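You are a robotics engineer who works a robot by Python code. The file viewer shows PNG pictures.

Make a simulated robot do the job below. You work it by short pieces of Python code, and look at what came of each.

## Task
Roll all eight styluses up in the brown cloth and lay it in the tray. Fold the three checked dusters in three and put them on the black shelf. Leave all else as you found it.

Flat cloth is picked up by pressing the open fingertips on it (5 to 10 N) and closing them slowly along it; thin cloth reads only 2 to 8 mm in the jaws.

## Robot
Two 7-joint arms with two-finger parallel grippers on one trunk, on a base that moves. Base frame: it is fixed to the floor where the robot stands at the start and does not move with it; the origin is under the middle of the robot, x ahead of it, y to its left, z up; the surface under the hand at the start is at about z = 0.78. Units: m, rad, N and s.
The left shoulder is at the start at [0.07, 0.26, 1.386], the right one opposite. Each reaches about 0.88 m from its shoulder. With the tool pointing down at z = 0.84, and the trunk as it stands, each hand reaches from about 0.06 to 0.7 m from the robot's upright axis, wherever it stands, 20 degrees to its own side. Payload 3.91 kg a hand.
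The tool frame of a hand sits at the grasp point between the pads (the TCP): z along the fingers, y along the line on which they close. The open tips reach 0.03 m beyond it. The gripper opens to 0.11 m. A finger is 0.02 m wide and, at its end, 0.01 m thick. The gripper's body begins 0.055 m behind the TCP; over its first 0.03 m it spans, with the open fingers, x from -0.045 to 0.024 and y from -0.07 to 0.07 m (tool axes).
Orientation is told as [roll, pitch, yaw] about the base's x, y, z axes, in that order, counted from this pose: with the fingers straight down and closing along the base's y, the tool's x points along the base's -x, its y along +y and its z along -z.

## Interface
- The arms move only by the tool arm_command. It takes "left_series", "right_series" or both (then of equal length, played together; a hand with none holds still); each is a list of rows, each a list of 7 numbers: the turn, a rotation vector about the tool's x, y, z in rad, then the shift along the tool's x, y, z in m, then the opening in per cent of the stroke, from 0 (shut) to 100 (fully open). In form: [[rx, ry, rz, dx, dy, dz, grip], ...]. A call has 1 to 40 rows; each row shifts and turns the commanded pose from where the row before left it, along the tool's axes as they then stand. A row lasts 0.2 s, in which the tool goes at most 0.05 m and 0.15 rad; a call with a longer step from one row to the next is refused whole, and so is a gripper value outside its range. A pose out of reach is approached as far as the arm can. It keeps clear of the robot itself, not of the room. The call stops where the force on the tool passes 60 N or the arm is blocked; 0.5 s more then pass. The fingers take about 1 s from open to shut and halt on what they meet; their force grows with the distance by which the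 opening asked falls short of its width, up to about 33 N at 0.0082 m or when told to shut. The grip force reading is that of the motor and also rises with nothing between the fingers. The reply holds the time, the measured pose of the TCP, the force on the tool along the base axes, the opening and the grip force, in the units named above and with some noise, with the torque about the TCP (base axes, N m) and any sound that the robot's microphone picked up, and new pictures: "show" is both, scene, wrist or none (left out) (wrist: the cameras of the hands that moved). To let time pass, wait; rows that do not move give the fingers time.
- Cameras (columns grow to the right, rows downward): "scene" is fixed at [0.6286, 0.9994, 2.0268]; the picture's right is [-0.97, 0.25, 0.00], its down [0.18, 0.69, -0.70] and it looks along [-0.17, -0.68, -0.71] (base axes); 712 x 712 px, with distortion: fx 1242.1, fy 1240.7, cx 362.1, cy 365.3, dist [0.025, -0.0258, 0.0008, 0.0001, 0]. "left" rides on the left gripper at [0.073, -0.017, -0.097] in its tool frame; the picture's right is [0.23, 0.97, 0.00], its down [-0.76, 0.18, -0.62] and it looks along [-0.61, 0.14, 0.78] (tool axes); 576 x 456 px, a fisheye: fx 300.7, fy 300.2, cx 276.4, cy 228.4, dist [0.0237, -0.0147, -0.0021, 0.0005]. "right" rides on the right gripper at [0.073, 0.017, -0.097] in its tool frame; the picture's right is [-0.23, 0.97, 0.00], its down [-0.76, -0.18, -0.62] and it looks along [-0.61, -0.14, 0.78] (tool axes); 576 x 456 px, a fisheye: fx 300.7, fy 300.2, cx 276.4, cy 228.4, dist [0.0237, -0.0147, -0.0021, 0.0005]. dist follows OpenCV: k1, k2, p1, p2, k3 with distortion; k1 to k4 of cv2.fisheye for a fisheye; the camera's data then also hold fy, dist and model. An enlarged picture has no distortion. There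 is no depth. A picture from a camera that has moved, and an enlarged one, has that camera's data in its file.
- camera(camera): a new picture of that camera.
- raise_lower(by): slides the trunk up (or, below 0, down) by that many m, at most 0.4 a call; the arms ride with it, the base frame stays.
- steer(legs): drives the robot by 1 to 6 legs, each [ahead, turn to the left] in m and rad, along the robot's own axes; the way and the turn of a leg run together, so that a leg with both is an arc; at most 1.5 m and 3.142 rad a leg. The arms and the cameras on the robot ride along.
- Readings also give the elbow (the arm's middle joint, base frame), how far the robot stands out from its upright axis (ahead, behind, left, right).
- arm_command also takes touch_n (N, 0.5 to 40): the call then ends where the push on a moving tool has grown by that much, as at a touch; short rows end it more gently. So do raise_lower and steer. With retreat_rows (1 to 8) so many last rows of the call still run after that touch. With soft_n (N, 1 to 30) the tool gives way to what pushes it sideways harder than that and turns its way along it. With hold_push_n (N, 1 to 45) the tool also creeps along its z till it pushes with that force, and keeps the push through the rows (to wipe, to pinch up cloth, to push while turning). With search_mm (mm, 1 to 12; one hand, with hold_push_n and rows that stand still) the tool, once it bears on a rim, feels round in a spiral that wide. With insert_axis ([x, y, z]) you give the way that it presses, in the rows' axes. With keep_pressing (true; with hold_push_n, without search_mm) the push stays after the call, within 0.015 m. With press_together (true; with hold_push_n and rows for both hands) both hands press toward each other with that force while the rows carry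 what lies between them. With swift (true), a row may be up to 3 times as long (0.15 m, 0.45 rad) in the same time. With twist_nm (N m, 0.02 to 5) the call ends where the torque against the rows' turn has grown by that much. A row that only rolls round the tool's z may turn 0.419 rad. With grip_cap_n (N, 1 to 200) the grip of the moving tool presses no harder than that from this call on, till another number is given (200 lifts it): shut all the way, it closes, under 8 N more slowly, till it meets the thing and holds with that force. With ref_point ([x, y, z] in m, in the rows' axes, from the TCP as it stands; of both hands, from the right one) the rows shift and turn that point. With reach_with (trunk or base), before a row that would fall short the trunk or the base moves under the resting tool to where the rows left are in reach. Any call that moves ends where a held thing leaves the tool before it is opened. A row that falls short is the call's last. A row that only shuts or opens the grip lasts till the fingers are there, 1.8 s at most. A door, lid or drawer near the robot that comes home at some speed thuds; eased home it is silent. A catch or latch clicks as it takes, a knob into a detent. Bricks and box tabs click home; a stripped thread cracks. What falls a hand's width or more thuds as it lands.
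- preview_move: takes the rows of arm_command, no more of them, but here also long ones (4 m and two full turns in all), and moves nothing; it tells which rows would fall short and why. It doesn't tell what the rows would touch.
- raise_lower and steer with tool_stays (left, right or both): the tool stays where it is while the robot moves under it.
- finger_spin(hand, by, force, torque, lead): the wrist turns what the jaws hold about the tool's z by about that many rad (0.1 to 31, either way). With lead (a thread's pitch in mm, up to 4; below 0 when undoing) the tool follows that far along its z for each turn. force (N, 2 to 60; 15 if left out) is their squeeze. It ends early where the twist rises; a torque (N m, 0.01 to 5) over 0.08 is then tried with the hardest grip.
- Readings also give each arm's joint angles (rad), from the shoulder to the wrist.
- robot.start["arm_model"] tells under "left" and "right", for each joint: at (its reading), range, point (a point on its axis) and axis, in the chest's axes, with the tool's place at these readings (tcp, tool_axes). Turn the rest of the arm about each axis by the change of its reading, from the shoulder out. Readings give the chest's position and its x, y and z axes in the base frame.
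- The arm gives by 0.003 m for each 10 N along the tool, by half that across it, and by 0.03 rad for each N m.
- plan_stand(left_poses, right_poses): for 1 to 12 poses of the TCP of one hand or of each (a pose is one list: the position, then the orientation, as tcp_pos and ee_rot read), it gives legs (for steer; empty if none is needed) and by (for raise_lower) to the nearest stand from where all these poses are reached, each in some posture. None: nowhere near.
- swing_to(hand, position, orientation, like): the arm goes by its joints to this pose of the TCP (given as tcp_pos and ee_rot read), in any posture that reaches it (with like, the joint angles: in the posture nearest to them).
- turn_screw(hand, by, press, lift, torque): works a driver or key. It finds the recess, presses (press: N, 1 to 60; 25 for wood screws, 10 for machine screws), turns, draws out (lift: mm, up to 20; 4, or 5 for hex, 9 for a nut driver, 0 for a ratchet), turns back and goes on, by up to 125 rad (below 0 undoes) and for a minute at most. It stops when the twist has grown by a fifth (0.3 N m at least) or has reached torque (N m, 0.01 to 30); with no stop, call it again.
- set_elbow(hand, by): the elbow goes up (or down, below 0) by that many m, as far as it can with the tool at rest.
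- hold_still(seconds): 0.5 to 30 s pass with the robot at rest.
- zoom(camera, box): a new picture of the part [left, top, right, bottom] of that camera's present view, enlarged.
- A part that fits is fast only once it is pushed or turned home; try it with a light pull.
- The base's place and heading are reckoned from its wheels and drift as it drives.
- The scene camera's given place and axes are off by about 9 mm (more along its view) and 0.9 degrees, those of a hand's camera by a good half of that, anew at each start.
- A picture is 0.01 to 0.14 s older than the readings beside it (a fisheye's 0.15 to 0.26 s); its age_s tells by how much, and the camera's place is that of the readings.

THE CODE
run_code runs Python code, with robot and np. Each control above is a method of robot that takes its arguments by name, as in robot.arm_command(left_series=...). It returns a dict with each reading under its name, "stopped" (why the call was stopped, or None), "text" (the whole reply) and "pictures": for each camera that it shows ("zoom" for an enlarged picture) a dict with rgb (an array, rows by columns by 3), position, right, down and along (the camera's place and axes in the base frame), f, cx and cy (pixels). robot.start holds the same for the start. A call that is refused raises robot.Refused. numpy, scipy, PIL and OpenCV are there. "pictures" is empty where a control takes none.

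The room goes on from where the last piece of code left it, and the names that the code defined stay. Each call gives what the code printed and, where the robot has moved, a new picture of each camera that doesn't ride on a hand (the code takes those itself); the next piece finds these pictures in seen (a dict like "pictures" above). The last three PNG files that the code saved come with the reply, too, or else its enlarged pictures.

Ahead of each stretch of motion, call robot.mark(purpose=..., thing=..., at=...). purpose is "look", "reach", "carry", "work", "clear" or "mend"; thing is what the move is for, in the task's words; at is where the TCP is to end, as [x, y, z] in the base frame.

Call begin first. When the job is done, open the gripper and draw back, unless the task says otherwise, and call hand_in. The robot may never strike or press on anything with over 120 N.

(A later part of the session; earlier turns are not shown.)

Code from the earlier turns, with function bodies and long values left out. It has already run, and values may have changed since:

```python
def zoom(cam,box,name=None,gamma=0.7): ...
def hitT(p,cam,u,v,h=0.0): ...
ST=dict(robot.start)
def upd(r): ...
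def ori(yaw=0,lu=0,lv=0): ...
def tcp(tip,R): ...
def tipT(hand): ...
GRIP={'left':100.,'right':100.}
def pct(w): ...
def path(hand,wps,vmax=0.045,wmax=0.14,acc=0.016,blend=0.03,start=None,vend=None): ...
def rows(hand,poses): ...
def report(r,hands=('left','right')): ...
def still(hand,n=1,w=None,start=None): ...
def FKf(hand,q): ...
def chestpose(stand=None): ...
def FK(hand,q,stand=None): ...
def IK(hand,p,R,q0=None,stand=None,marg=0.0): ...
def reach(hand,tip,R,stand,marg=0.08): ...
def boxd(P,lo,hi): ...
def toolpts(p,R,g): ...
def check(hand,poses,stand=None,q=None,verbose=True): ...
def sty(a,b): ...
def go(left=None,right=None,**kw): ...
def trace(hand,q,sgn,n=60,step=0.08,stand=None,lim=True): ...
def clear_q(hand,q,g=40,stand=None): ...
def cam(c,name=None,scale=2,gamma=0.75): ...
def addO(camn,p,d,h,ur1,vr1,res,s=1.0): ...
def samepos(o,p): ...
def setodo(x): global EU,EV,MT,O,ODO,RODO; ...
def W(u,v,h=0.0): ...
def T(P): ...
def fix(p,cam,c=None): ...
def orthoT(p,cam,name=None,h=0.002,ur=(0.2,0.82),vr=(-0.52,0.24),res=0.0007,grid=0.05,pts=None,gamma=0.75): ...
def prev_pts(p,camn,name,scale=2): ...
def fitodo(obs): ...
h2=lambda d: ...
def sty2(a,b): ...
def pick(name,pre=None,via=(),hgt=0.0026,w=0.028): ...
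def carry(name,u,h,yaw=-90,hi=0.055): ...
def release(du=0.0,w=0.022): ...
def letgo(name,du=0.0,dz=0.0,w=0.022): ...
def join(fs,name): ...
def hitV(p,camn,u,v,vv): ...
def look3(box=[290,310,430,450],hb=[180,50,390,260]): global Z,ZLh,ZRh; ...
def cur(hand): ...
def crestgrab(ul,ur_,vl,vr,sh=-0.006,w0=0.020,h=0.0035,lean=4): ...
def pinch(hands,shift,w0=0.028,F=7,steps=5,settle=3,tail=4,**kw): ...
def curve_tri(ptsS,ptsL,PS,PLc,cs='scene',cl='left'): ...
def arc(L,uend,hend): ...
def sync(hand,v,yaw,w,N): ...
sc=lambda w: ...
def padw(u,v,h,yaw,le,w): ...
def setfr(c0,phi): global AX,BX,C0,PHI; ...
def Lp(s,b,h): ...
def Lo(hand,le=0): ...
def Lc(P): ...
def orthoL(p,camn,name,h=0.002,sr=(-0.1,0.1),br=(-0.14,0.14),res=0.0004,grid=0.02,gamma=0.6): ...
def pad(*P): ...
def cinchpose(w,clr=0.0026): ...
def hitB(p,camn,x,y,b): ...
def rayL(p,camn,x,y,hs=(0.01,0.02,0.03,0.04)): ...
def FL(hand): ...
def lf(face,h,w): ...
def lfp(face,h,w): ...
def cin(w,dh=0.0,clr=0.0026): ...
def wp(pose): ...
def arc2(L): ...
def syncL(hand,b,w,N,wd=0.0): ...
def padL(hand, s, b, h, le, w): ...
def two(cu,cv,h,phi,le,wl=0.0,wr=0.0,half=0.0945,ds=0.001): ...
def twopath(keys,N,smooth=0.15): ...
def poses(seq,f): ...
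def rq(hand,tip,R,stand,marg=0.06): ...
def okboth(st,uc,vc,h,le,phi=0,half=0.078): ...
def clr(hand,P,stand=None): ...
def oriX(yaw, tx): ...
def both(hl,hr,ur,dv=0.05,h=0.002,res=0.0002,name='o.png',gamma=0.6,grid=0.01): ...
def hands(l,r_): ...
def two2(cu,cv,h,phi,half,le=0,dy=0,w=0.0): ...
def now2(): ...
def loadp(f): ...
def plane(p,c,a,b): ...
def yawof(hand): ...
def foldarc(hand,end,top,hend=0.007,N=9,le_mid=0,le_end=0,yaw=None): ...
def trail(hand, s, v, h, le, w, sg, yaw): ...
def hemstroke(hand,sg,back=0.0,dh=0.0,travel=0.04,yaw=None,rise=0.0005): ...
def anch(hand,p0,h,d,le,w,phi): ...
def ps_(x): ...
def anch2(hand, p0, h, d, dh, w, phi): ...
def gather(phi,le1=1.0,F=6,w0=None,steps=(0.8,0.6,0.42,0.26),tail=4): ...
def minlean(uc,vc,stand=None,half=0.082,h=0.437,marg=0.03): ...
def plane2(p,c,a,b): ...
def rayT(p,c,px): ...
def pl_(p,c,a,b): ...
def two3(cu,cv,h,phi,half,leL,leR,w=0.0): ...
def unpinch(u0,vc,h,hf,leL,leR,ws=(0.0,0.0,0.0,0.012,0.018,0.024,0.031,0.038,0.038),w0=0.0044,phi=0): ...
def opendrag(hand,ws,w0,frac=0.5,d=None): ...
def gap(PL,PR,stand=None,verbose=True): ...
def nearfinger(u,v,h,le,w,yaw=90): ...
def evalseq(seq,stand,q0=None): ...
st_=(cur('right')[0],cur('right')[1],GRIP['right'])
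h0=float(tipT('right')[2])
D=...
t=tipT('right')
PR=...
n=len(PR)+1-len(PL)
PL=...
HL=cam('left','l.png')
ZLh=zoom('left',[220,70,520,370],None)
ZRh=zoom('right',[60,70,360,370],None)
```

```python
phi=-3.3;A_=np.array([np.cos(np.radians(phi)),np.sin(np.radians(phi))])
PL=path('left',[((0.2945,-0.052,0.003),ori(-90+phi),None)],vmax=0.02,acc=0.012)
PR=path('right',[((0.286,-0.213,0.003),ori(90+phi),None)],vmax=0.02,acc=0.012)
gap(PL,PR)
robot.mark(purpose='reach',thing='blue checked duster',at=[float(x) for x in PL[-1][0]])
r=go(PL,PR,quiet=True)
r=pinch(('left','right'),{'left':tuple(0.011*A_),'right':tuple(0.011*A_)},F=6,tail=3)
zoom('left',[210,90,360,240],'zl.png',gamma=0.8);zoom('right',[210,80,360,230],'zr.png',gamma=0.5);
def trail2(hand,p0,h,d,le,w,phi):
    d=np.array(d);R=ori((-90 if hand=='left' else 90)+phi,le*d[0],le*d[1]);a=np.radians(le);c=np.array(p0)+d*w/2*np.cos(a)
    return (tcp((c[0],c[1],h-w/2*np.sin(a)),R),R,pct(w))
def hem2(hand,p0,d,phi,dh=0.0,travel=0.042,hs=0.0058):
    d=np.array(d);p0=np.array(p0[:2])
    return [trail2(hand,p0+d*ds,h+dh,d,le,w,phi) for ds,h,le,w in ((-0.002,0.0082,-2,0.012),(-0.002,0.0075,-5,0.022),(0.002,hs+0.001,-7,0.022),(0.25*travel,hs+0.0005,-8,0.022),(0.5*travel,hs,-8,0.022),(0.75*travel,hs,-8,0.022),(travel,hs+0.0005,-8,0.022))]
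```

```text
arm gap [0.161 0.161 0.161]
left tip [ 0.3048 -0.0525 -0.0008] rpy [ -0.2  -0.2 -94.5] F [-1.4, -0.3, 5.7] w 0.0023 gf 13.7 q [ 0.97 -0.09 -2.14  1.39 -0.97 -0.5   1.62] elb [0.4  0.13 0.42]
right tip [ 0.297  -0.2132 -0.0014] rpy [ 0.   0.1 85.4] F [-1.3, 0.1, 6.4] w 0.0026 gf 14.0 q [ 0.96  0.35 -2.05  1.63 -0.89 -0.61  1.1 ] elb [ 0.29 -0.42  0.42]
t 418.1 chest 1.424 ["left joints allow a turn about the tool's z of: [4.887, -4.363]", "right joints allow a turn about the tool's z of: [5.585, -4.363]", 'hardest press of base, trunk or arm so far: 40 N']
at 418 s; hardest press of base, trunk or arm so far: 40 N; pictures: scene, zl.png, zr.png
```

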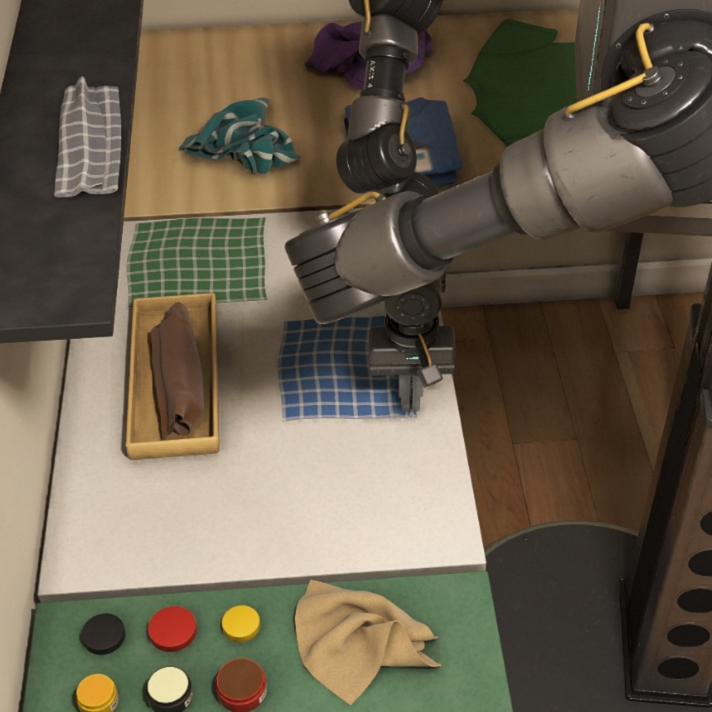

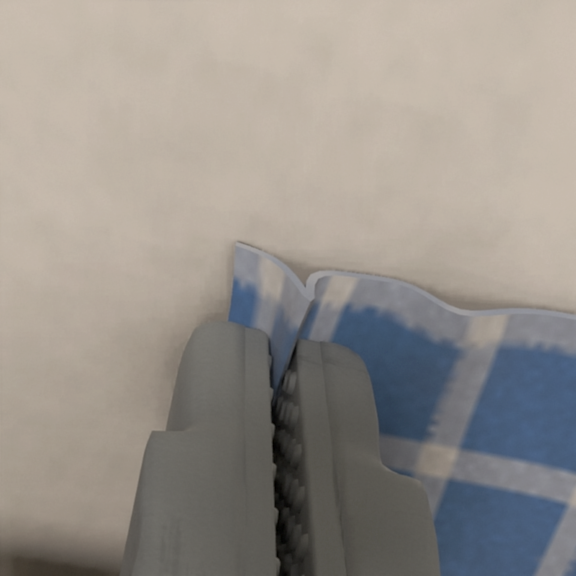

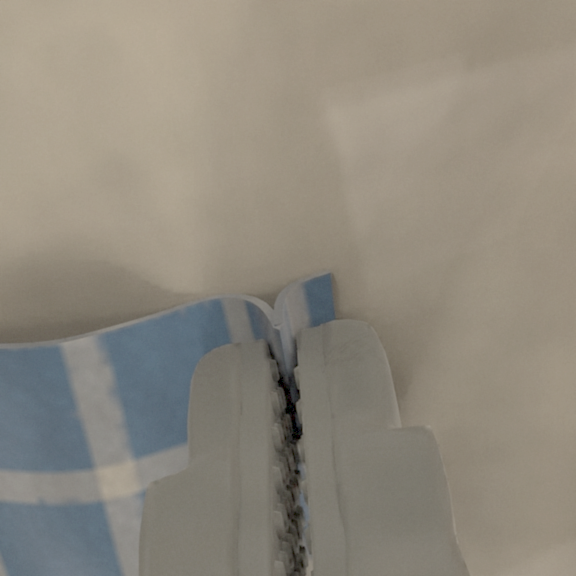

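```python
E={'left':(0.362,-0.0558),'right':(0.3535,-0.2165)};H={'left':(0.467,-0.064),'right':(0.458,-0.2245)};S={}
for h in E:
    y=(-90 if h=='left' else 90)+phi
    P=foldarc(h,E[h],0.036,hend=0.0085,yaw=y,N=10)
    P+=hem2(h,E[h],A_,phi)
    P+=path(h,[((H[h][0]-0.025,H[h][1]+0.001,0.018),ori(y,-4),0.028,0.01),((H[h][0],H[h][1],0.016),ori(y),0.028)],start=P[-1],vmax=0.02,acc=0.03)
    S[h]=P
PL,PR=S['left'],S['right'];pad(PL,PR);gap(PL,PR)
robot.mark(purpose='work',thing='blue checked duster',at=[float(x) for x in PL[-1][0]])
r=go(PL,PR)
pz=zoom('scene',[265,300,405,440],'z.png')
ZLh=zoom('left',[70,60,370,360],None); ZRh=zoom('right',[200,50,500,350],'zr.png',gamma=0.55)
both(ZLh,ZRh,(0.32,0.50),dv=0.05,res=0.00022,grid=0.01,h=0.002)
```

```text
arm gap [0.161 0.161 0.161 0.161 0.161 0.161 0.161 0.161 0.161 0.161 0.161 0.161 0.161 0.161 0.161 0.161 0.161 0.161 0.161 0.161 0.161 0.161]
left tip [ 0.4674 -0.0636  0.0176] rpy [  0.3   0.  -94.6] F [0.0, -0.3, 0.1] w 0.0273 gf 0.1 q [ 1.08 -0.12 -2.09  0.94 -0.93 -0.15  1.25] elb [0.42 0.12 0.46]
right tip [ 0.4577 -0.2245  0.0163] rpy [ 0.  -0.3 85.4] F [0.0, 0.0, -0.1] w 0.0281 gf 0.0 q [ 1.08  0.2  -1.96  1.12 -0.92 -0.24  0.83] elb [ 0.34 -0.37  0.45]
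t 423.1 chest 1.4241 ["left joints allow a turn about the tool's z of: [4.538, -3.491]", "right joints allow a turn about the tool's z of: [4.887, -4.189]", 'hardest press of base, trunk or arm so far: 40 N']
at 423 s; hardest press of base, trunk or arm so far: 40 N; pictures: scene, z.png, zr.png, o.png
```

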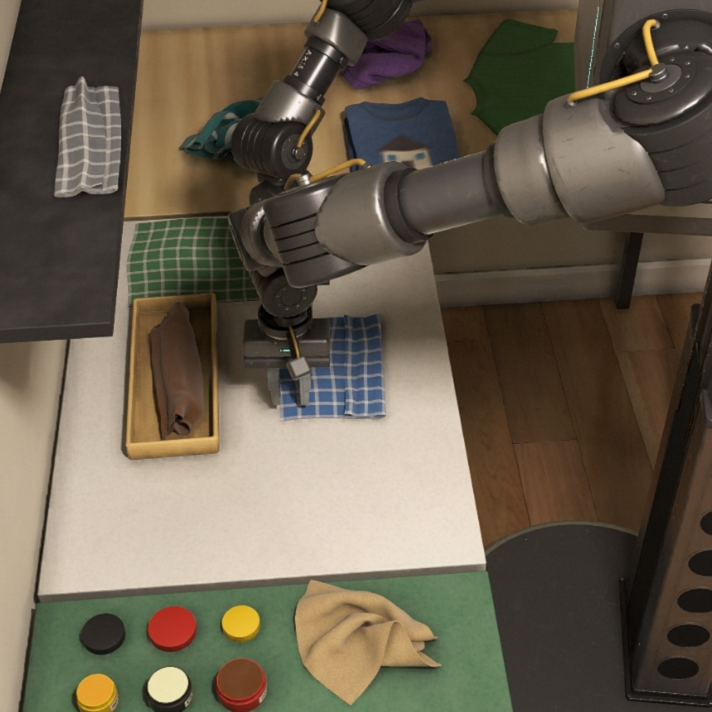

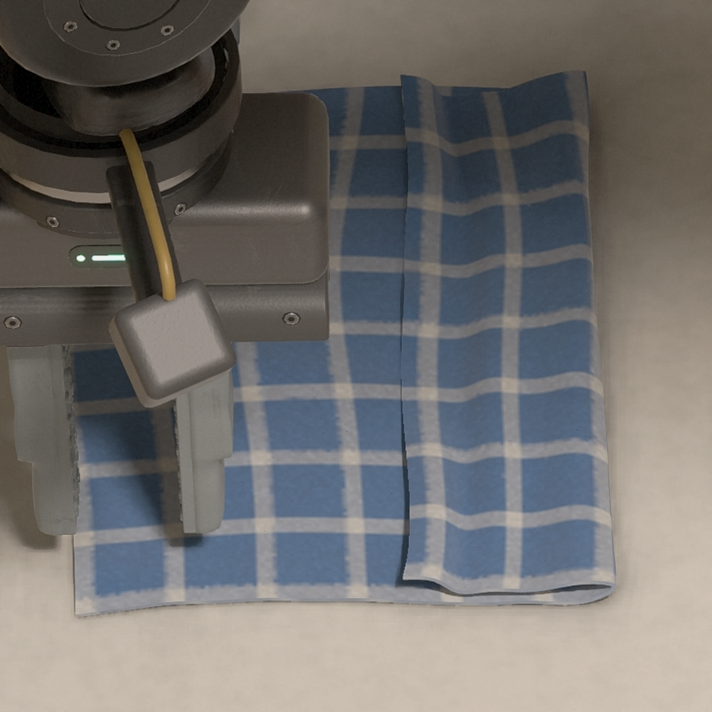

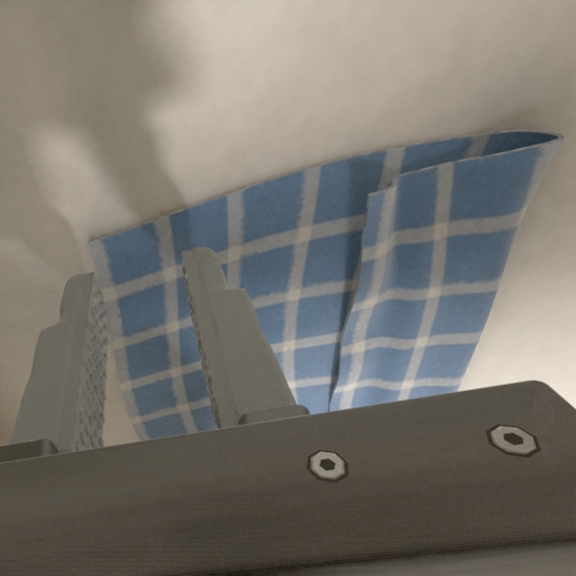

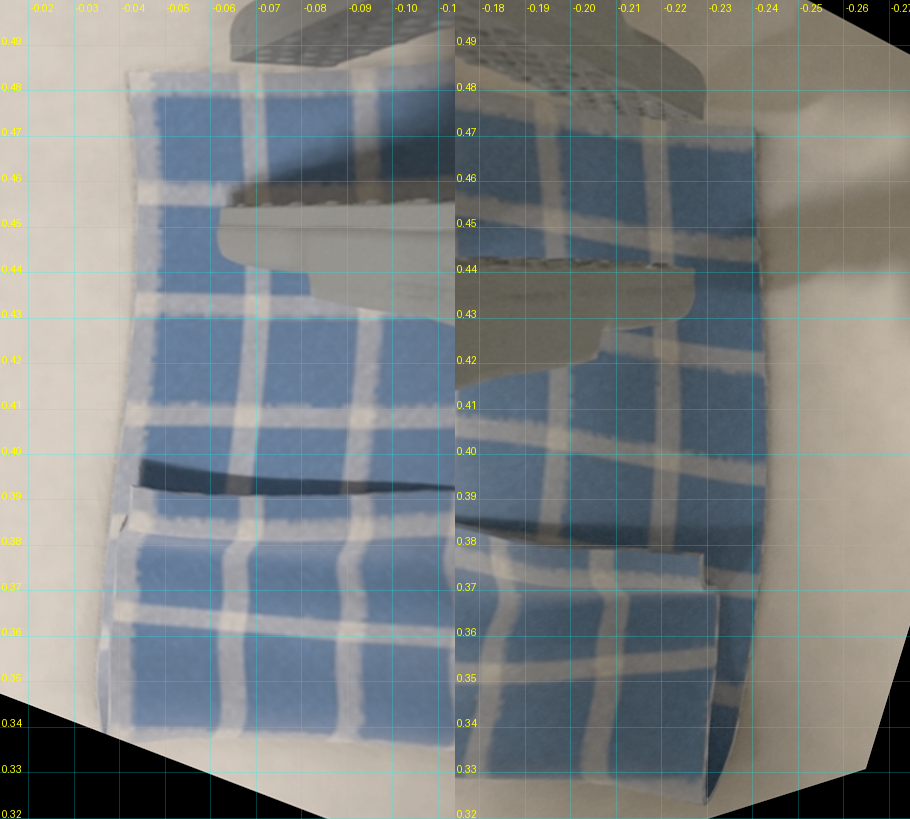

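```python
PL=path('left',[((0.465,-0.061,0.003),ori(-90-1),None)],vmax=0.02,acc=0.012)
PR=path('right',[((0.4575,-0.2235,0.003),ori(90-5),None)],vmax=0.02,acc=0.012)
gap(PL,PR)
robot.mark(purpose='reach',thing='blue checked duster',at=[float(x) for x in PL[-1][0]])
r=go(PL,PR,quiet=True)
r=pinch(('left','right'),{'left':(-0.011,0.0002),'right':(-0.011,0.001)},F=6,tail=3)
if min(ST['left_grip_width'],ST['right_grip_width'])>0.0012:
    PL=foldarc('left',(0.371,-0.0555),0.046,hend=0.0115,yaw=-92.5,N=10);PR=foldarc('right',(0.3645,-0.217),0.046,hend=0.0115,yaw=87,N=10)
    pad(PL,PR);gap(PL,PR)
    robot.mark(purpose='work',thing='blue checked duster',at=[float(x) for x in PL[-1][0]])
    r=go(PL,PR)
pz=zoom('scene',[315,370,405,440],'z.png')
ZLh=zoom('left',[150,60,430,340],None); ZRh=zoom('right',[150,50,430,330],'zr.png',gamma=0.55)
both(ZLh,ZRh,(0.31,0.43),dv=0.05,res=0.0002,grid=0.01,h=0.004)
```

```text
arm gap [0.162 0.163 0.163]
left tip [ 0.4538 -0.0612 -0.0012] rpy [  0.   0. -92.] F [0.8, -0.2, 6.6] w 0.0023 gf 17.5 q [ 1.04 -0.13 -2.09  0.91 -0.92 -0.17  1.27] elb [0.41 0.12 0.44]
right tip [ 0.4475 -0.2225 -0.0009] rpy [ 0.   0.2 84. ] F [0.4, 0.4, 5.2] w 0.0023 gf 16.8 q [ 1.05  0.18 -1.99  1.09 -0.89 -0.24  0.86] elb [ 0.33 -0.36  0.45]
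t 426.6 chest 1.4252 ["left joints allow a turn about the tool's z of: [4.538, -3.491]", "right joints allow a turn about the tool's z of: [4.887, -4.189]", 'hardest press of base, trunk or arm so far: 40 N']
arm gap [0.161 0.162 0.161 0.161 0.162 0.162 0.162 0.162 0.162 0.162 0.162]
left tip [ 0.3718 -0.0554  0.0118] rpy [  0.1   0.  -93.9] F [-0.1, -0.3, 0.1] w 0.0023 gf 17.7 q [ 1.02 -0.06 -2.07  1.27 -0.98 -0.39  1.48] elb [0.41 0.14 0.44]
right tip [ 0.3637 -0.2176  0.0118] rpy [ 0.3 -0.3 85.5] F [0.3, 0.2, 0.2] w 0.0023 gf 17.2 q [ 1.02  0.31 -2.    1.47 -0.92 -0.45  1.01] elb [ 0.31 -0.41  0.44]
t 429.2 chest 1.4246 ["left joints allow a turn about the tool's z of: [4.712, -4.189]", "right joints allow a turn about the tool's z of: [5.411, -4.189]", 'hardest press of base, trunk or arm so far: 40 N']
at 429 s; hardest press of base, trunk or arm so far: 40 N; pictures: scene, z.png, zr.png, o.png
```

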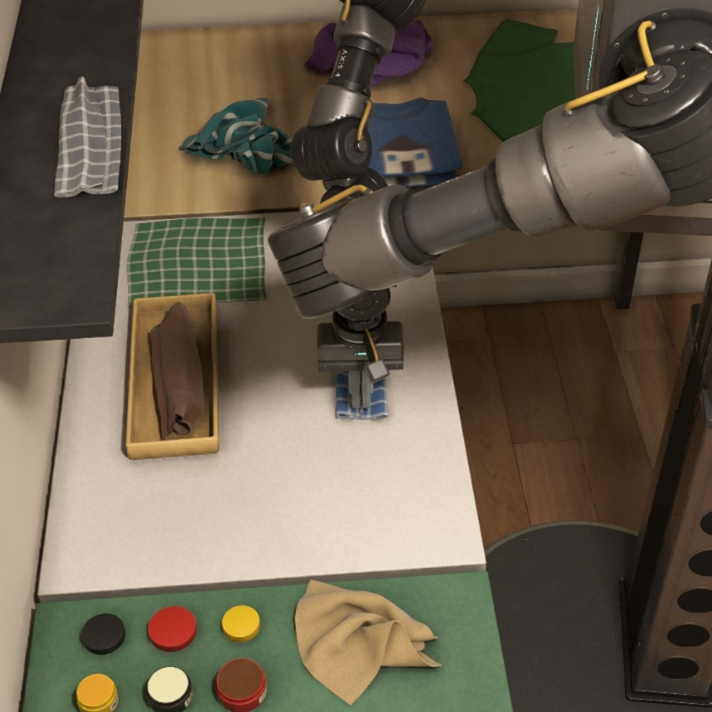

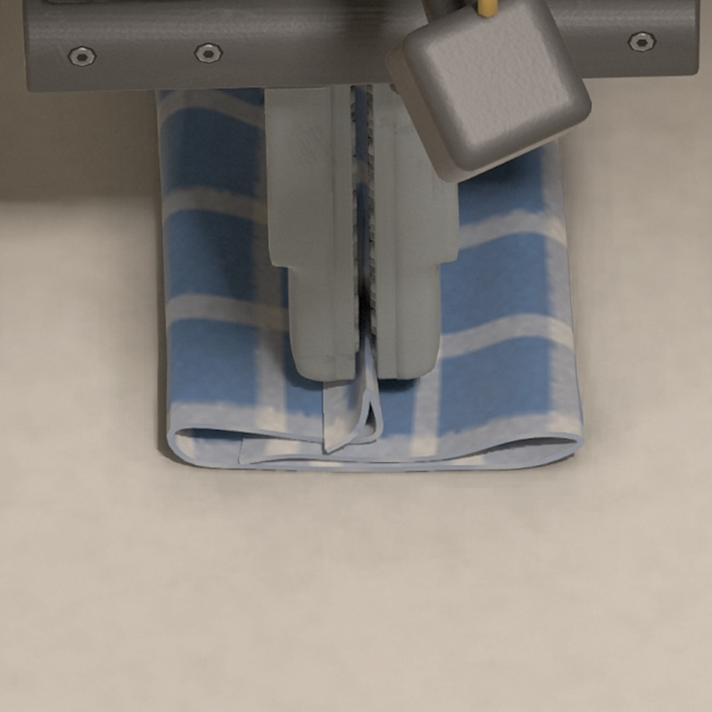

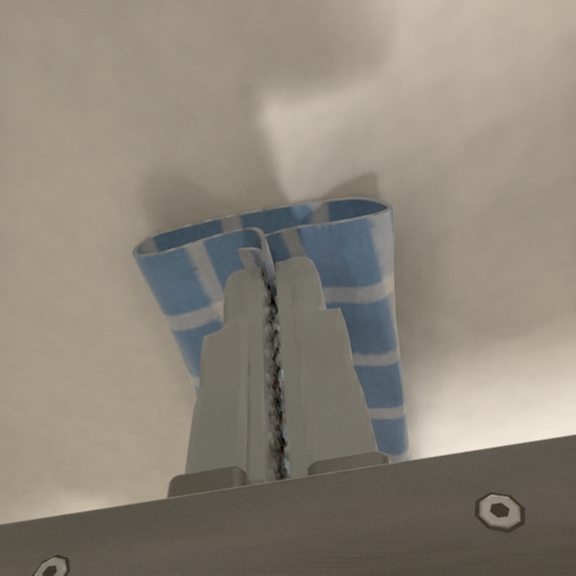

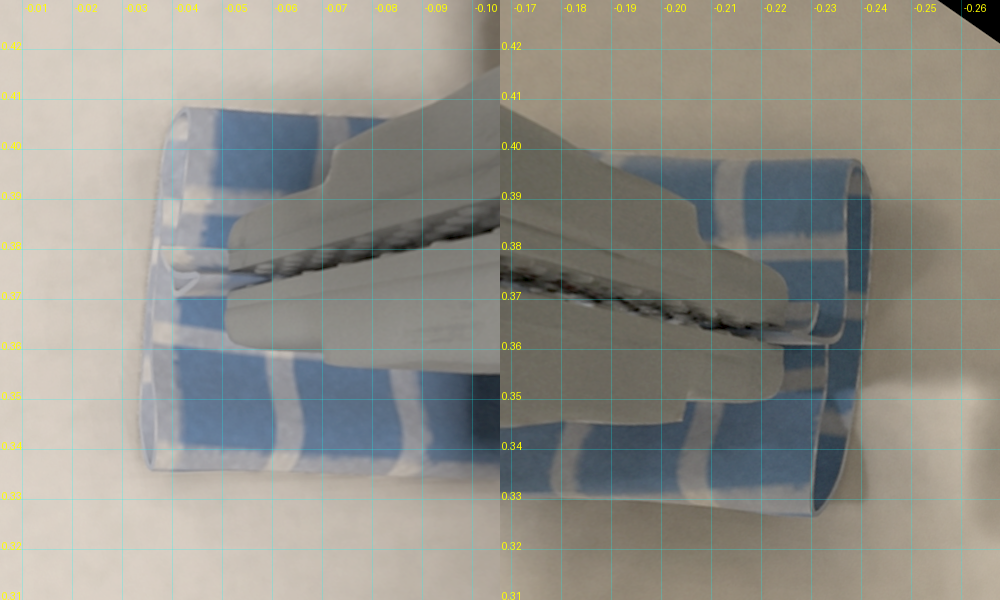

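```python
phi=-2.7;A_=np.array([np.cos(np.radians(phi)),np.sin(np.radians(phi))])
P0={'left':(0.3925,-0.0575),'right':(0.3855,-0.2185)}
def hop(h,p0,d,phi):
    t=tipT(h);R=cur(h)[1];d=np.array(d)
    c=t[:2]+d*0.003
    P=[ps_(((c[0],c[1],t[2]),R,0.013))]*1
    b=anch2(h,p0,0.005,d,0.003,0.006,phi);a=anch2(h,p0,0.027,d,0.002,0.006,phi)
    P+=path(h,[((c[0],c[1],0.034),R,0.012,0.008),a+(0.006,),b],vmax=0.013,acc=0.014,start=P[-1])
    return P
S={h:hop(h,P0[h],-A_,phi) for h in P0}
PL,PR=S['left'],S['right'];pad(PL,PR);gap(PL,PR)
for a in PL: print(np.round(T(a[0]+0.03*a[1][:,2]),4),round(a[2]*0.0011,4))
robot.mark(purpose='work',thing='blue checked duster',at=[float(x) for x in PL[-1][0]])
r=go(PL,PR)
pz=zoom('scene',[315,370,405,440],'z.png')
ZLh=zoom('left',[150,60,430,340],None); ZRh=zoom('right',[150,50,430,330],'zr.png',gamma=0.55)
both(ZLh,ZRh,(0.31,0.43),dv=0.05,res=0.0002,grid=0.01,h=0.004)
```

```text
arm gap [0.163 0.163 0.163 0.162 0.162 0.161 0.161 0.161 0.161]
[ 0.3688 -0.0553  0.0118] 0.013
[ 0.3688 -0.0553  0.0177] 0.0127
[ 0.3692 -0.0553  0.0289] 0.0121
[ 0.3771 -0.0561  0.0318] 0.0096
[ 0.386  -0.057   0.0292] 0.007
[ 0.3896 -0.0574  0.0203] 0.006
[ 0.3896 -0.0574  0.0108] 0.006
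[ 0.3896 -0.0574  0.0073] 0.006
[ 0.3896 -0.0574  0.0073] 0.006
left tip [ 0.3896 -0.0573  0.0077] rpy [-13.6   0.  -93.9] F [-0.2, -0.3, 0.2] w 0.006 gf 0.0 q [ 1.02 -0.12 -2.03  0.94 -1.02 -0.01  1.24] elb [0.41 0.12 0.44]
right tip [ 0.3826 -0.218   0.0069] rpy [13.   0.  86.4] F [0.1, -0.4, -0.1] w 0.006 gf 0.2 q [ 1.04  0.18 -1.98  1.12 -1.05 -0.1   0.86] elb [ 0.33 -0.36  0.44]
t 431.8 chest 1.4246 ["left joints allow a turn about the tool's z of: [4.538, -2.793]", "right joints allow a turn about the tool's z of: [2.443, -4.189]", 'hardest press of base, trunk or arm so far: 40 N']
at 432 s; hardest press of base, trunk or arm so far: 40 N; pictures: scene, z.png, zr.png, o.png
```

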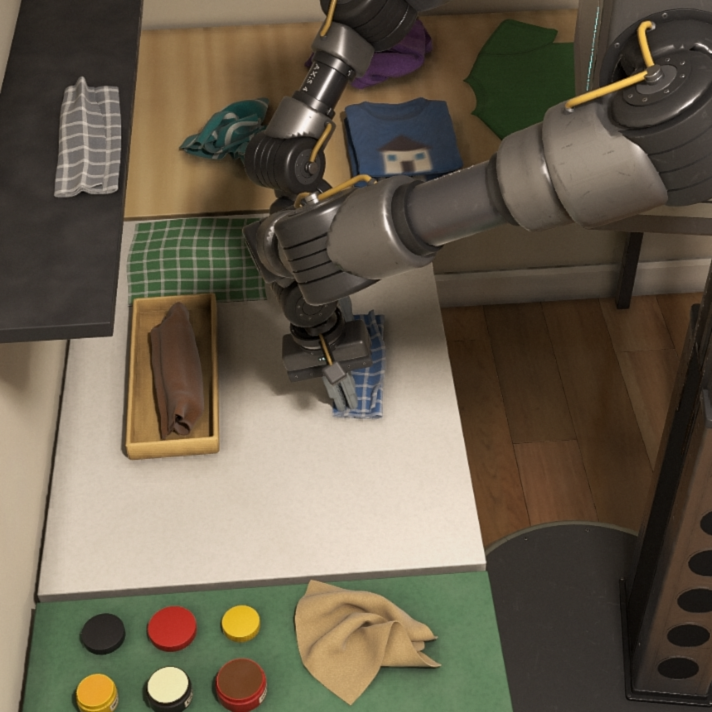

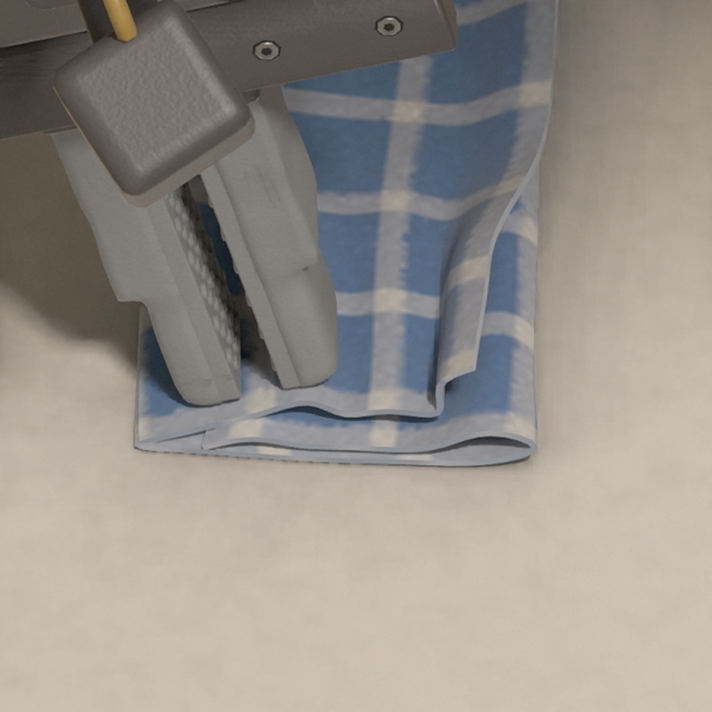

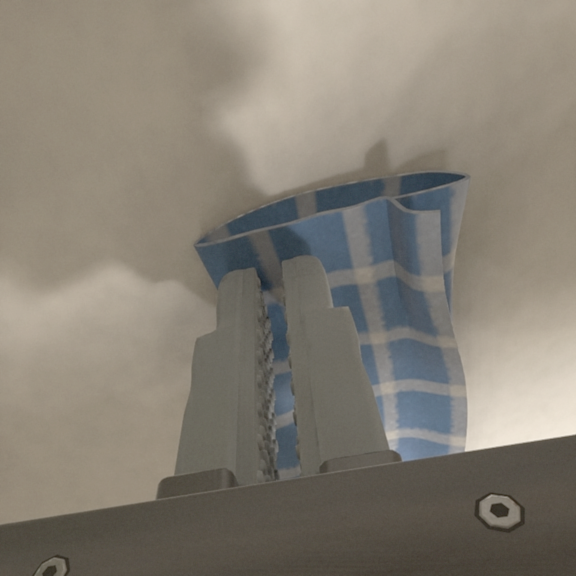

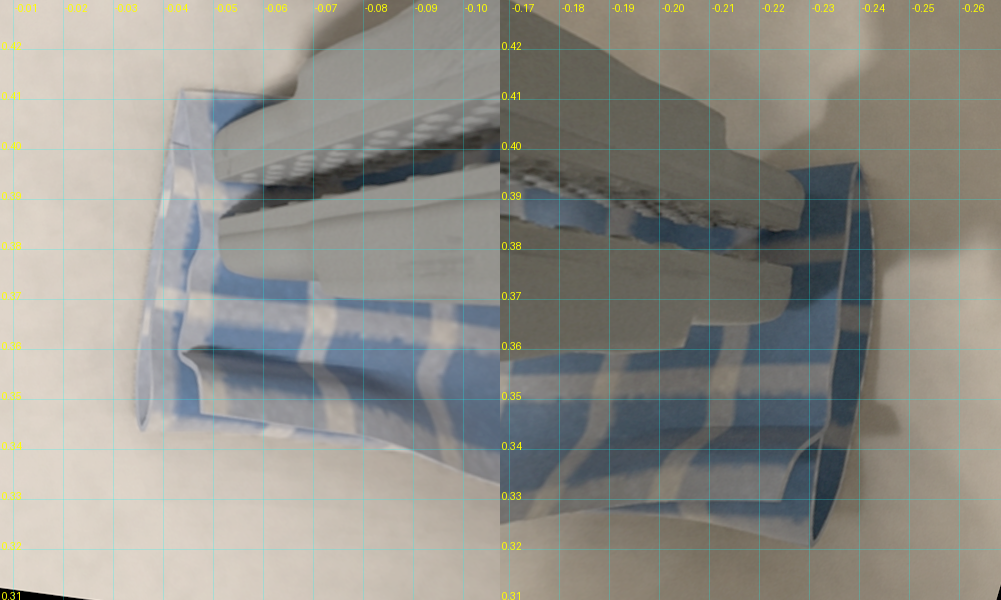

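```python
def stroke(h,p0,d,phi,w1,h0=0.005):
    ws=[0.006]*3+list(np.linspace(0.013,w1,6))+[w1]
    return [ps_(anch2(h,p0,h0,d,0.003 if w<0.01 else 0.0042,w,phi)) for w in ws]
PL=stroke('left',P0['left'],-A_,phi,0.040);PR=stroke('right',P0['right'],-A_,phi,0.043);gap(PL,PR)
r=go(PL,PR,hold_push_n=4)
pz=zoom('scene',[315,370,405,440],'z.png')
ZLh=zoom('left',[150,60,430,340],None); ZRh=zoom('right',[150,50,430,330],'zr.png',gamma=0.55)
both(ZLh,ZRh,(0.31,0.43),dv=0.05,res=0.0002,grid=0.01,h=0.003)
```

```text
arm gap [0.161 0.161 0.161 0.161 0.161 0.161 0.161 0.161 0.161 0.161]
left tip [ 0.3719 -0.0559  0.0047] rpy [ -5.   -0.1 -93.8] F [0.5, -0.9, 2.3] w 0.0403 gf 0.0 q [ 1.   -0.07 -2.04  1.17 -0.99 -0.28  1.39] elb [0.41 0.14 0.43]
right tip [ 0.3631 -0.2169  0.0035] rpy [ 4.9  0.4 85.9] F [0.6, -0.1, 2.2] w 0.0432 gf 0.1 q [ 1.01  0.27 -1.98  1.36 -0.97 -0.35  0.97] elb [ 0.32 -0.39  0.44]
t 434.2 chest 1.4246 ["left joints allow a turn about the tool's z of: [4.712, -3.491]", "right joints allow a turn about the tool's z of: [2.618, -4.189]", 'hardest press of base, trunk or arm so far: 40 N']
at 434 s; hardest press of base, trunk or arm so far: 40 N; pictures: scene, z.png, zr.png, o.png
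```

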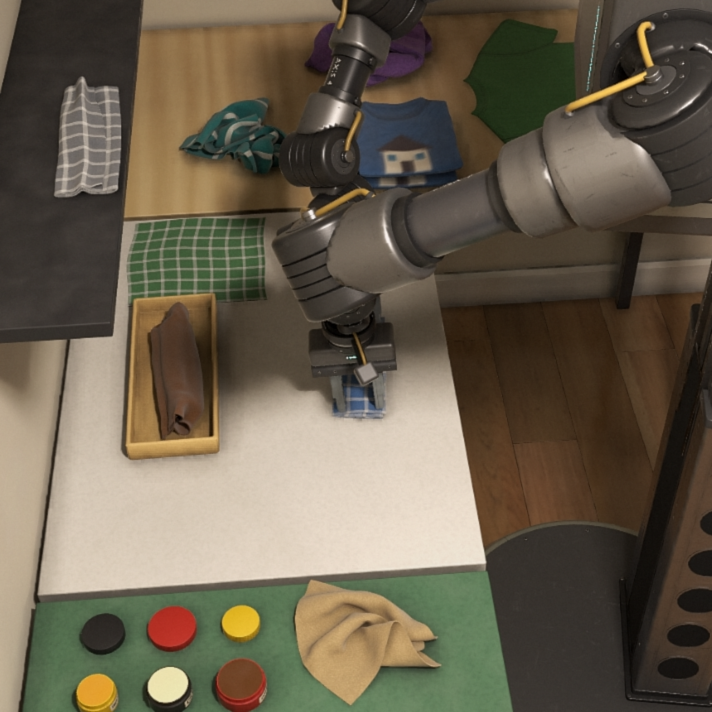

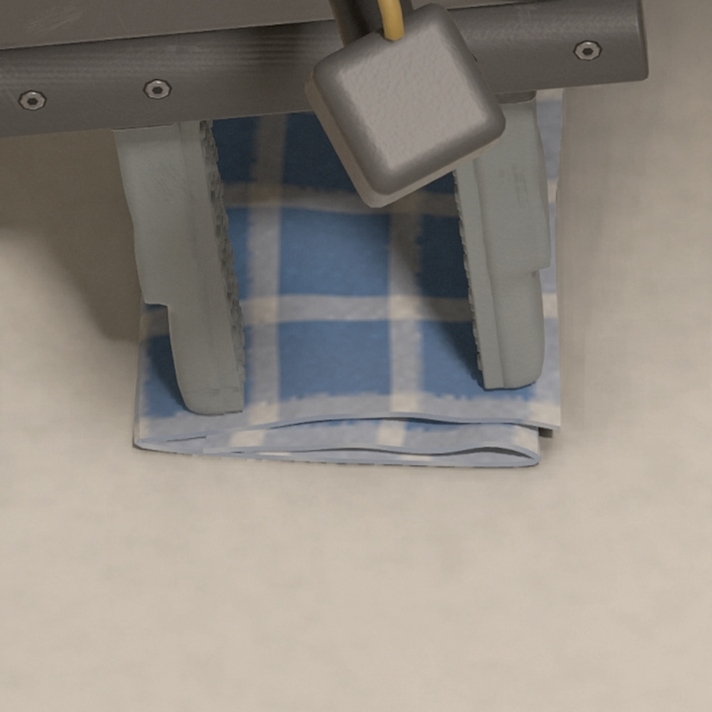

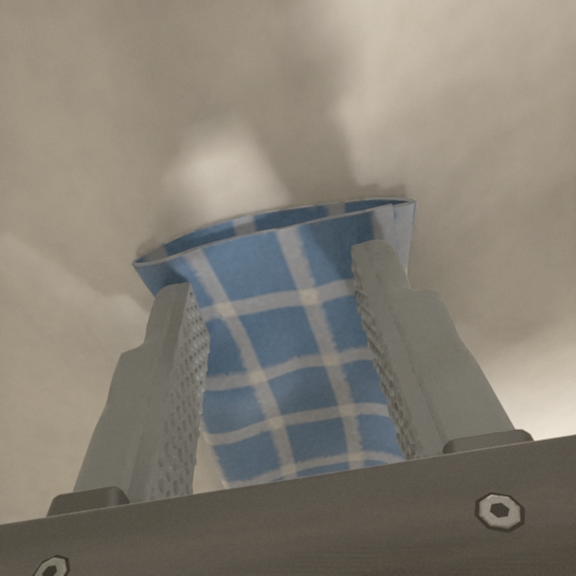

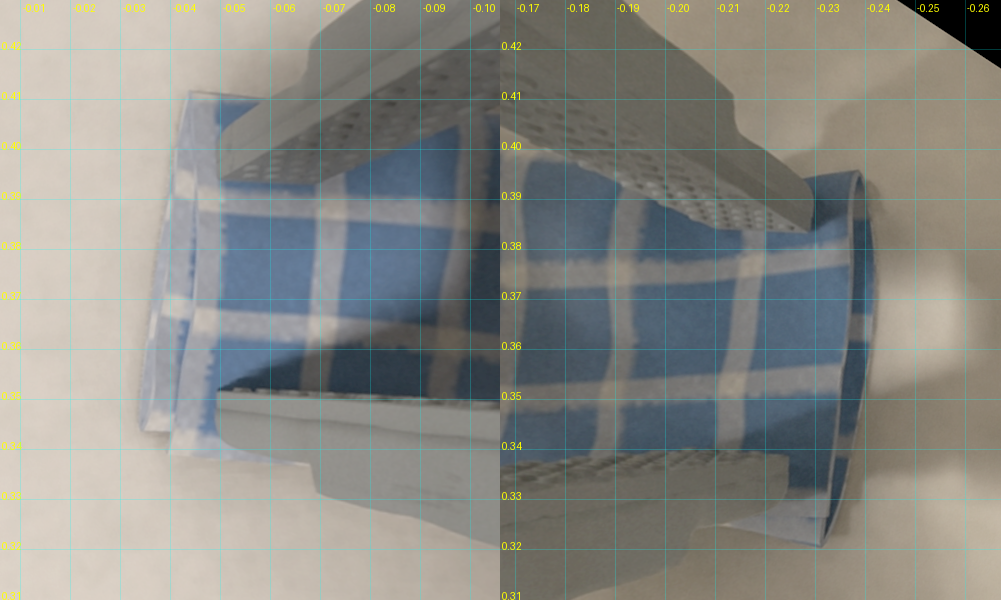

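```python
robot.mark(purpose='reach',thing='blue checked duster',at=[float(x) for x in cur('left')[0]])
r=gather(phi,le1=0.5,F=8,steps=(0.82,0.64,0.46,0.28),tail=3)
pz=zoom('scene',[315,370,405,440],'z.png')
zoom('left',[210,90,360,240],'zl.png',gamma=0.8);zoom('right',[210,80,360,230],'zr.png',gamma=0.5);
```

```text
left tip [ 0.3707 -0.0568  0.0007] rpy [ -0.5  -0.1 -94. ] F [-0.5, 0.1, 8.0] w 0.0062 gf 13.9 q [ 0.99 -0.07 -2.05  1.22 -0.97 -0.39  1.43] elb [0.41 0.14 0.43]
right tip [ 0.3618 -0.2168 -0.0004] rpy [ 0.6 -0.1 86.4] F [-0.3, 0.7, 8.0] w 0.0044 gf 32.9 q [ 1.    0.3  -1.99  1.43 -0.91 -0.45  0.96] elb [ 0.31 -0.4   0.43]
t 442.4 chest 1.4246 ["left joints allow a turn about the tool's z of: [4.712, -4.014]", "right joints allow a turn about the tool's z of: [5.411, -4.189]", 'hardest press of base, trunk or arm so far: 40 N']
at 442 s; hardest press of base, trunk or arm so far: 40 N; pictures: scene, z.png, zl.png, zr.png
```

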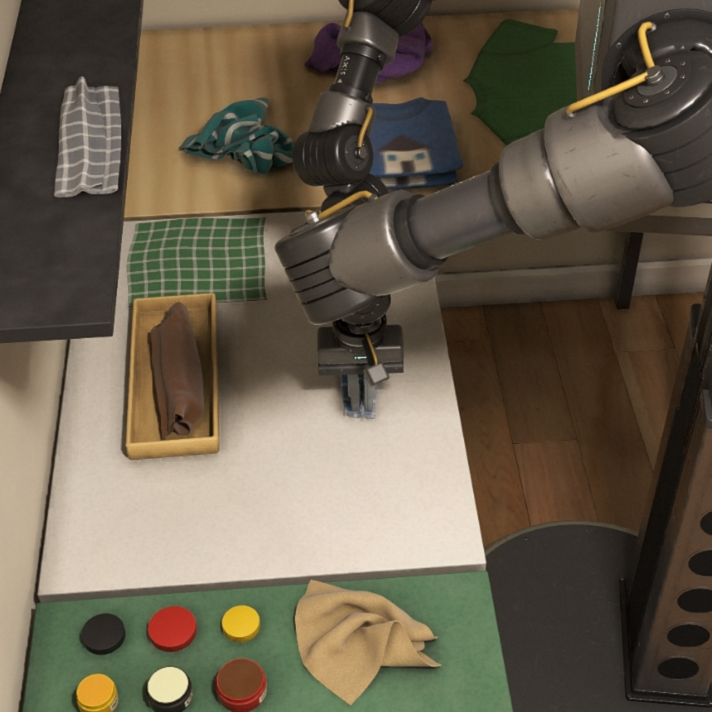

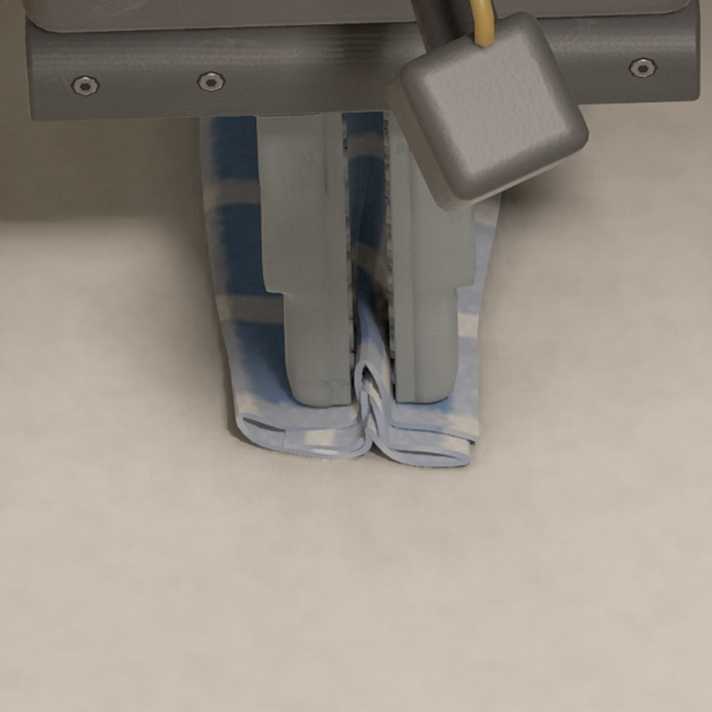

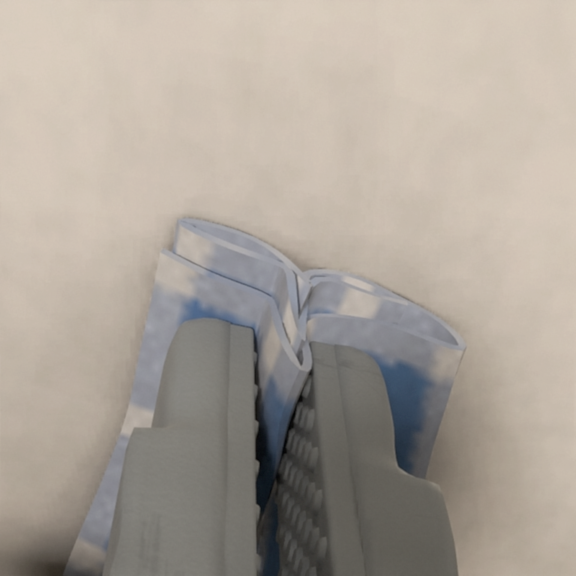

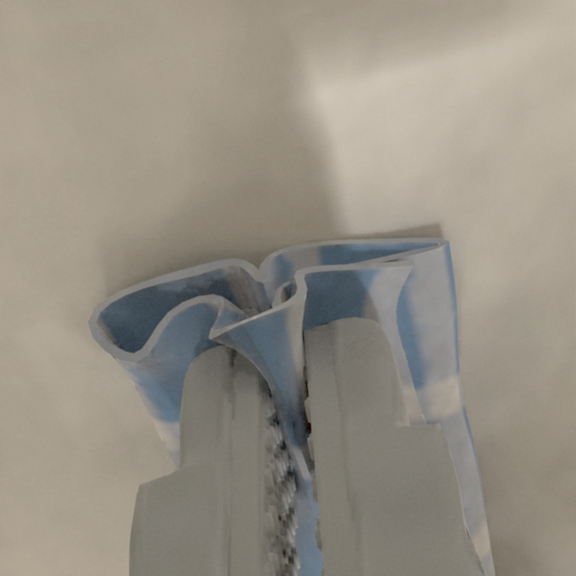

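```python
k0=now2();hf=k0[4];print(k0)
seq=twopath([(k0[0],k0[1],0.0,k0[3],hf,0),(0.368,-0.14,0.15,k0[3],hf,0),(0.385,-0.16,0.48,-2.7,hf,-5)],16)
PL,PR=poses(seq,two2);pad(PL,PR);gap(PL,PR);check('left',PL);check('right',PR)
robot.mark(purpose='carry',thing='blue checked duster',at=[float(x) for x in PL[-1][0]])
r=go(PL,PR)
print(ST['stands out'],ST['robot x, y, heading'])
zoom('left',[210,90,360,240],'zl.png',gamma=0.8);zoom('right',[210,80,360,230],'zr.png',gamma=0.5);
```

```text
(np.float64(0.3662708235813591), np.float64(-0.13681628327450907), np.float64(0.0001914174869143137), -3.1960772909752575, np.float64(0.08013611469769984))
arm gap [0.16  0.16  0.16  0.16  0.16  0.16  0.156 0.153 0.154 0.158 0.16  0.16  0.16  0.16  0.16  0.16  0.16 ]
left 17 {'shelf': 0.1255, 'wall': 0.2378, 'table': 0.005, 'ik': 0.0002} q end [ 1.97 -0.03 -1.55  1.98 -1.47  0.3   2.15]
right 17 {'shelf': 0.1739, 'wall': 0.3288, 'table': 0.005, 'ik': 0.0001} q end [ 1.98  0.5  -1.59  2.3  -1.47  0.3   1.69]
left tip [ 0.3898 -0.0806  0.4809] rpy [  5.    0.1 -93.9] F [-0.1, -0.9, -0.1] w 0.0042 gf 32.8 q [ 2.13 -0.04 -1.73  2.   -1.22  0.36  2.18] elb [0.42 0.14 0.84]
right tip [ 0.383  -0.2412  0.4809] rpy [-5.  -0.2 86. ] F [0.3, 1.0, 0.0] w 0.0044 gf 33.3 q [ 2.19  0.47 -1.89  2.3  -1.19  0.31  1.69] elb [ 0.29 -0.46  0.84]
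t 446.3 chest 1.4244 ["left joints allow a turn about the tool's z of: [5.236, -0.698]", "right joints allow a turn about the tool's z of: [1.222, -4.712]", 'hardest press of base, trunk or arm so far: 40 N']
[0.47, 0.28, 0.32, 0.48] [-0.0006, -0.0001, -0.364]
at 446 s; hardest press of base, trunk or arm so far: 40 N; pictures: scene, zl.png, zr.png
```

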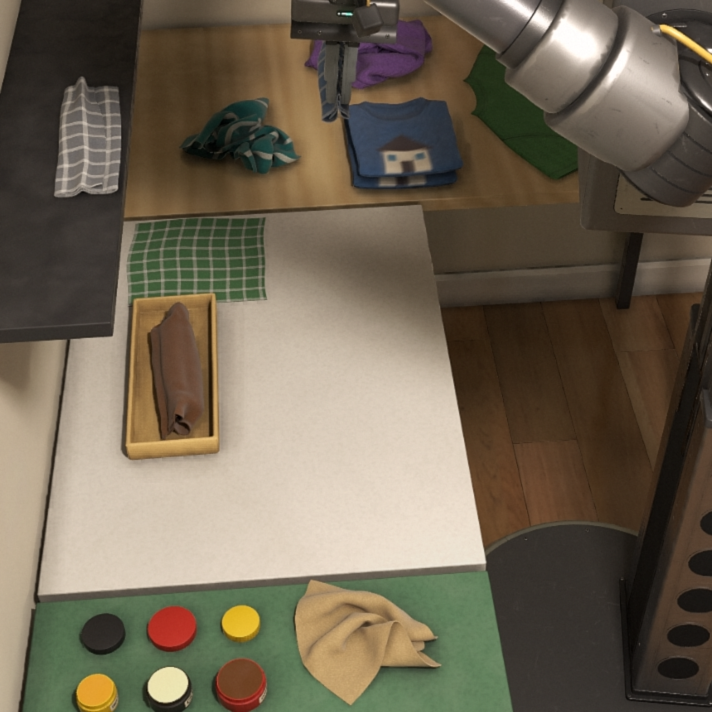

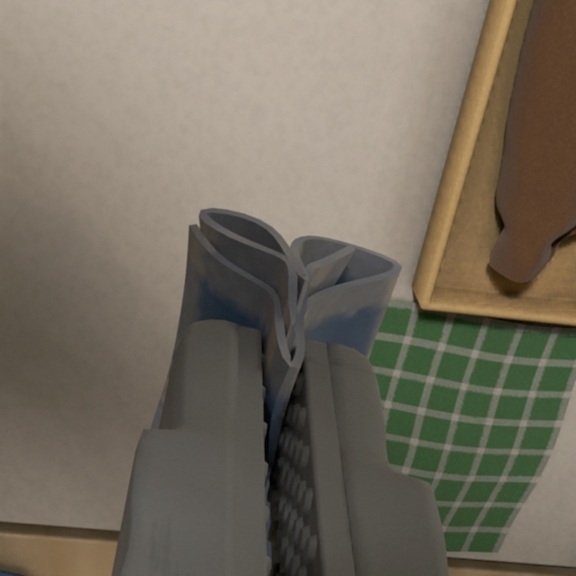

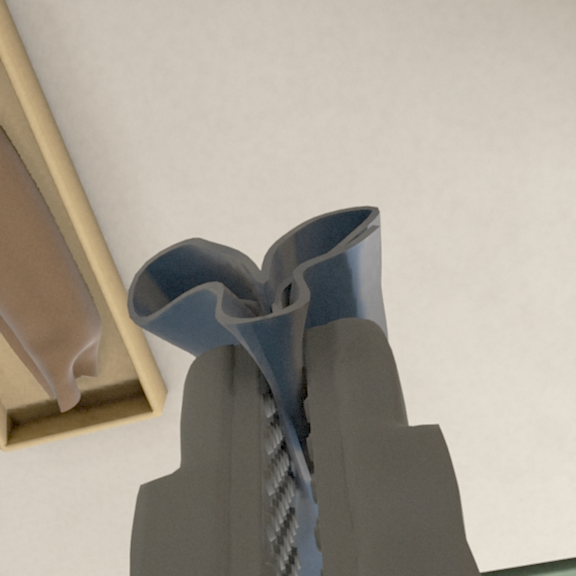

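```python
robot.mark(purpose='carry',thing='blue checked duster',at=[float(x) for x in W(0.49,-0.20,0.51)])
r=upd(robot.steer(legs=[[0,-0.771],[0.170,0],[0,0.819]]));report(r)
print(ST['robot x, y, heading'],ST['chest position'],T(np.array(ST['chest position'])))
HL=cam('left','l.png',gamma=0.6);HR=cam('right','r.png',gamma=0.6)
```

```text
STOPPED: stopped in leg 1: the robot was blocked (the scanner: something stands in the base's way); the commanded pose is now the measured one
left tip [ 0.2586 -0.3031  0.4806] rpy [   5.     0.1 -131.7] F [-0.6, -0.5, -0.1] w 0.0042 gf 32.4 q [ 2.13 -0.04 -1.74  2.   -1.22  0.36  2.18] elb [ 0.42 -0.15  0.84]
right tip [ 0.1541 -0.425   0.4808] rpy [-4.9 -0.1 47.7] F [0.6, 0.1, 0.0] w 0.0044 gf 33.1 q [ 2.19  0.47 -1.89  2.3  -1.2   0.31  1.7 ] elb [-0.06 -0.54  0.84]
t 452.5 chest 1.4244 ['hardest press of base, trunk or arm so far: 40 N', 'stops so far: 1', "stopped in leg 1: the robot was blocked (the scanner: something stands in the base's way); the commanded pose is now the measured one"]
[-0.0029, -0.001, -1.034] [0.0, -0.0002, 1.4244] [ 0.001  -0.0013  0.6444]
at 453 s; hardest press of base, trunk or arm so far: 40 N; pictures: scene, l.png, r.png
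```

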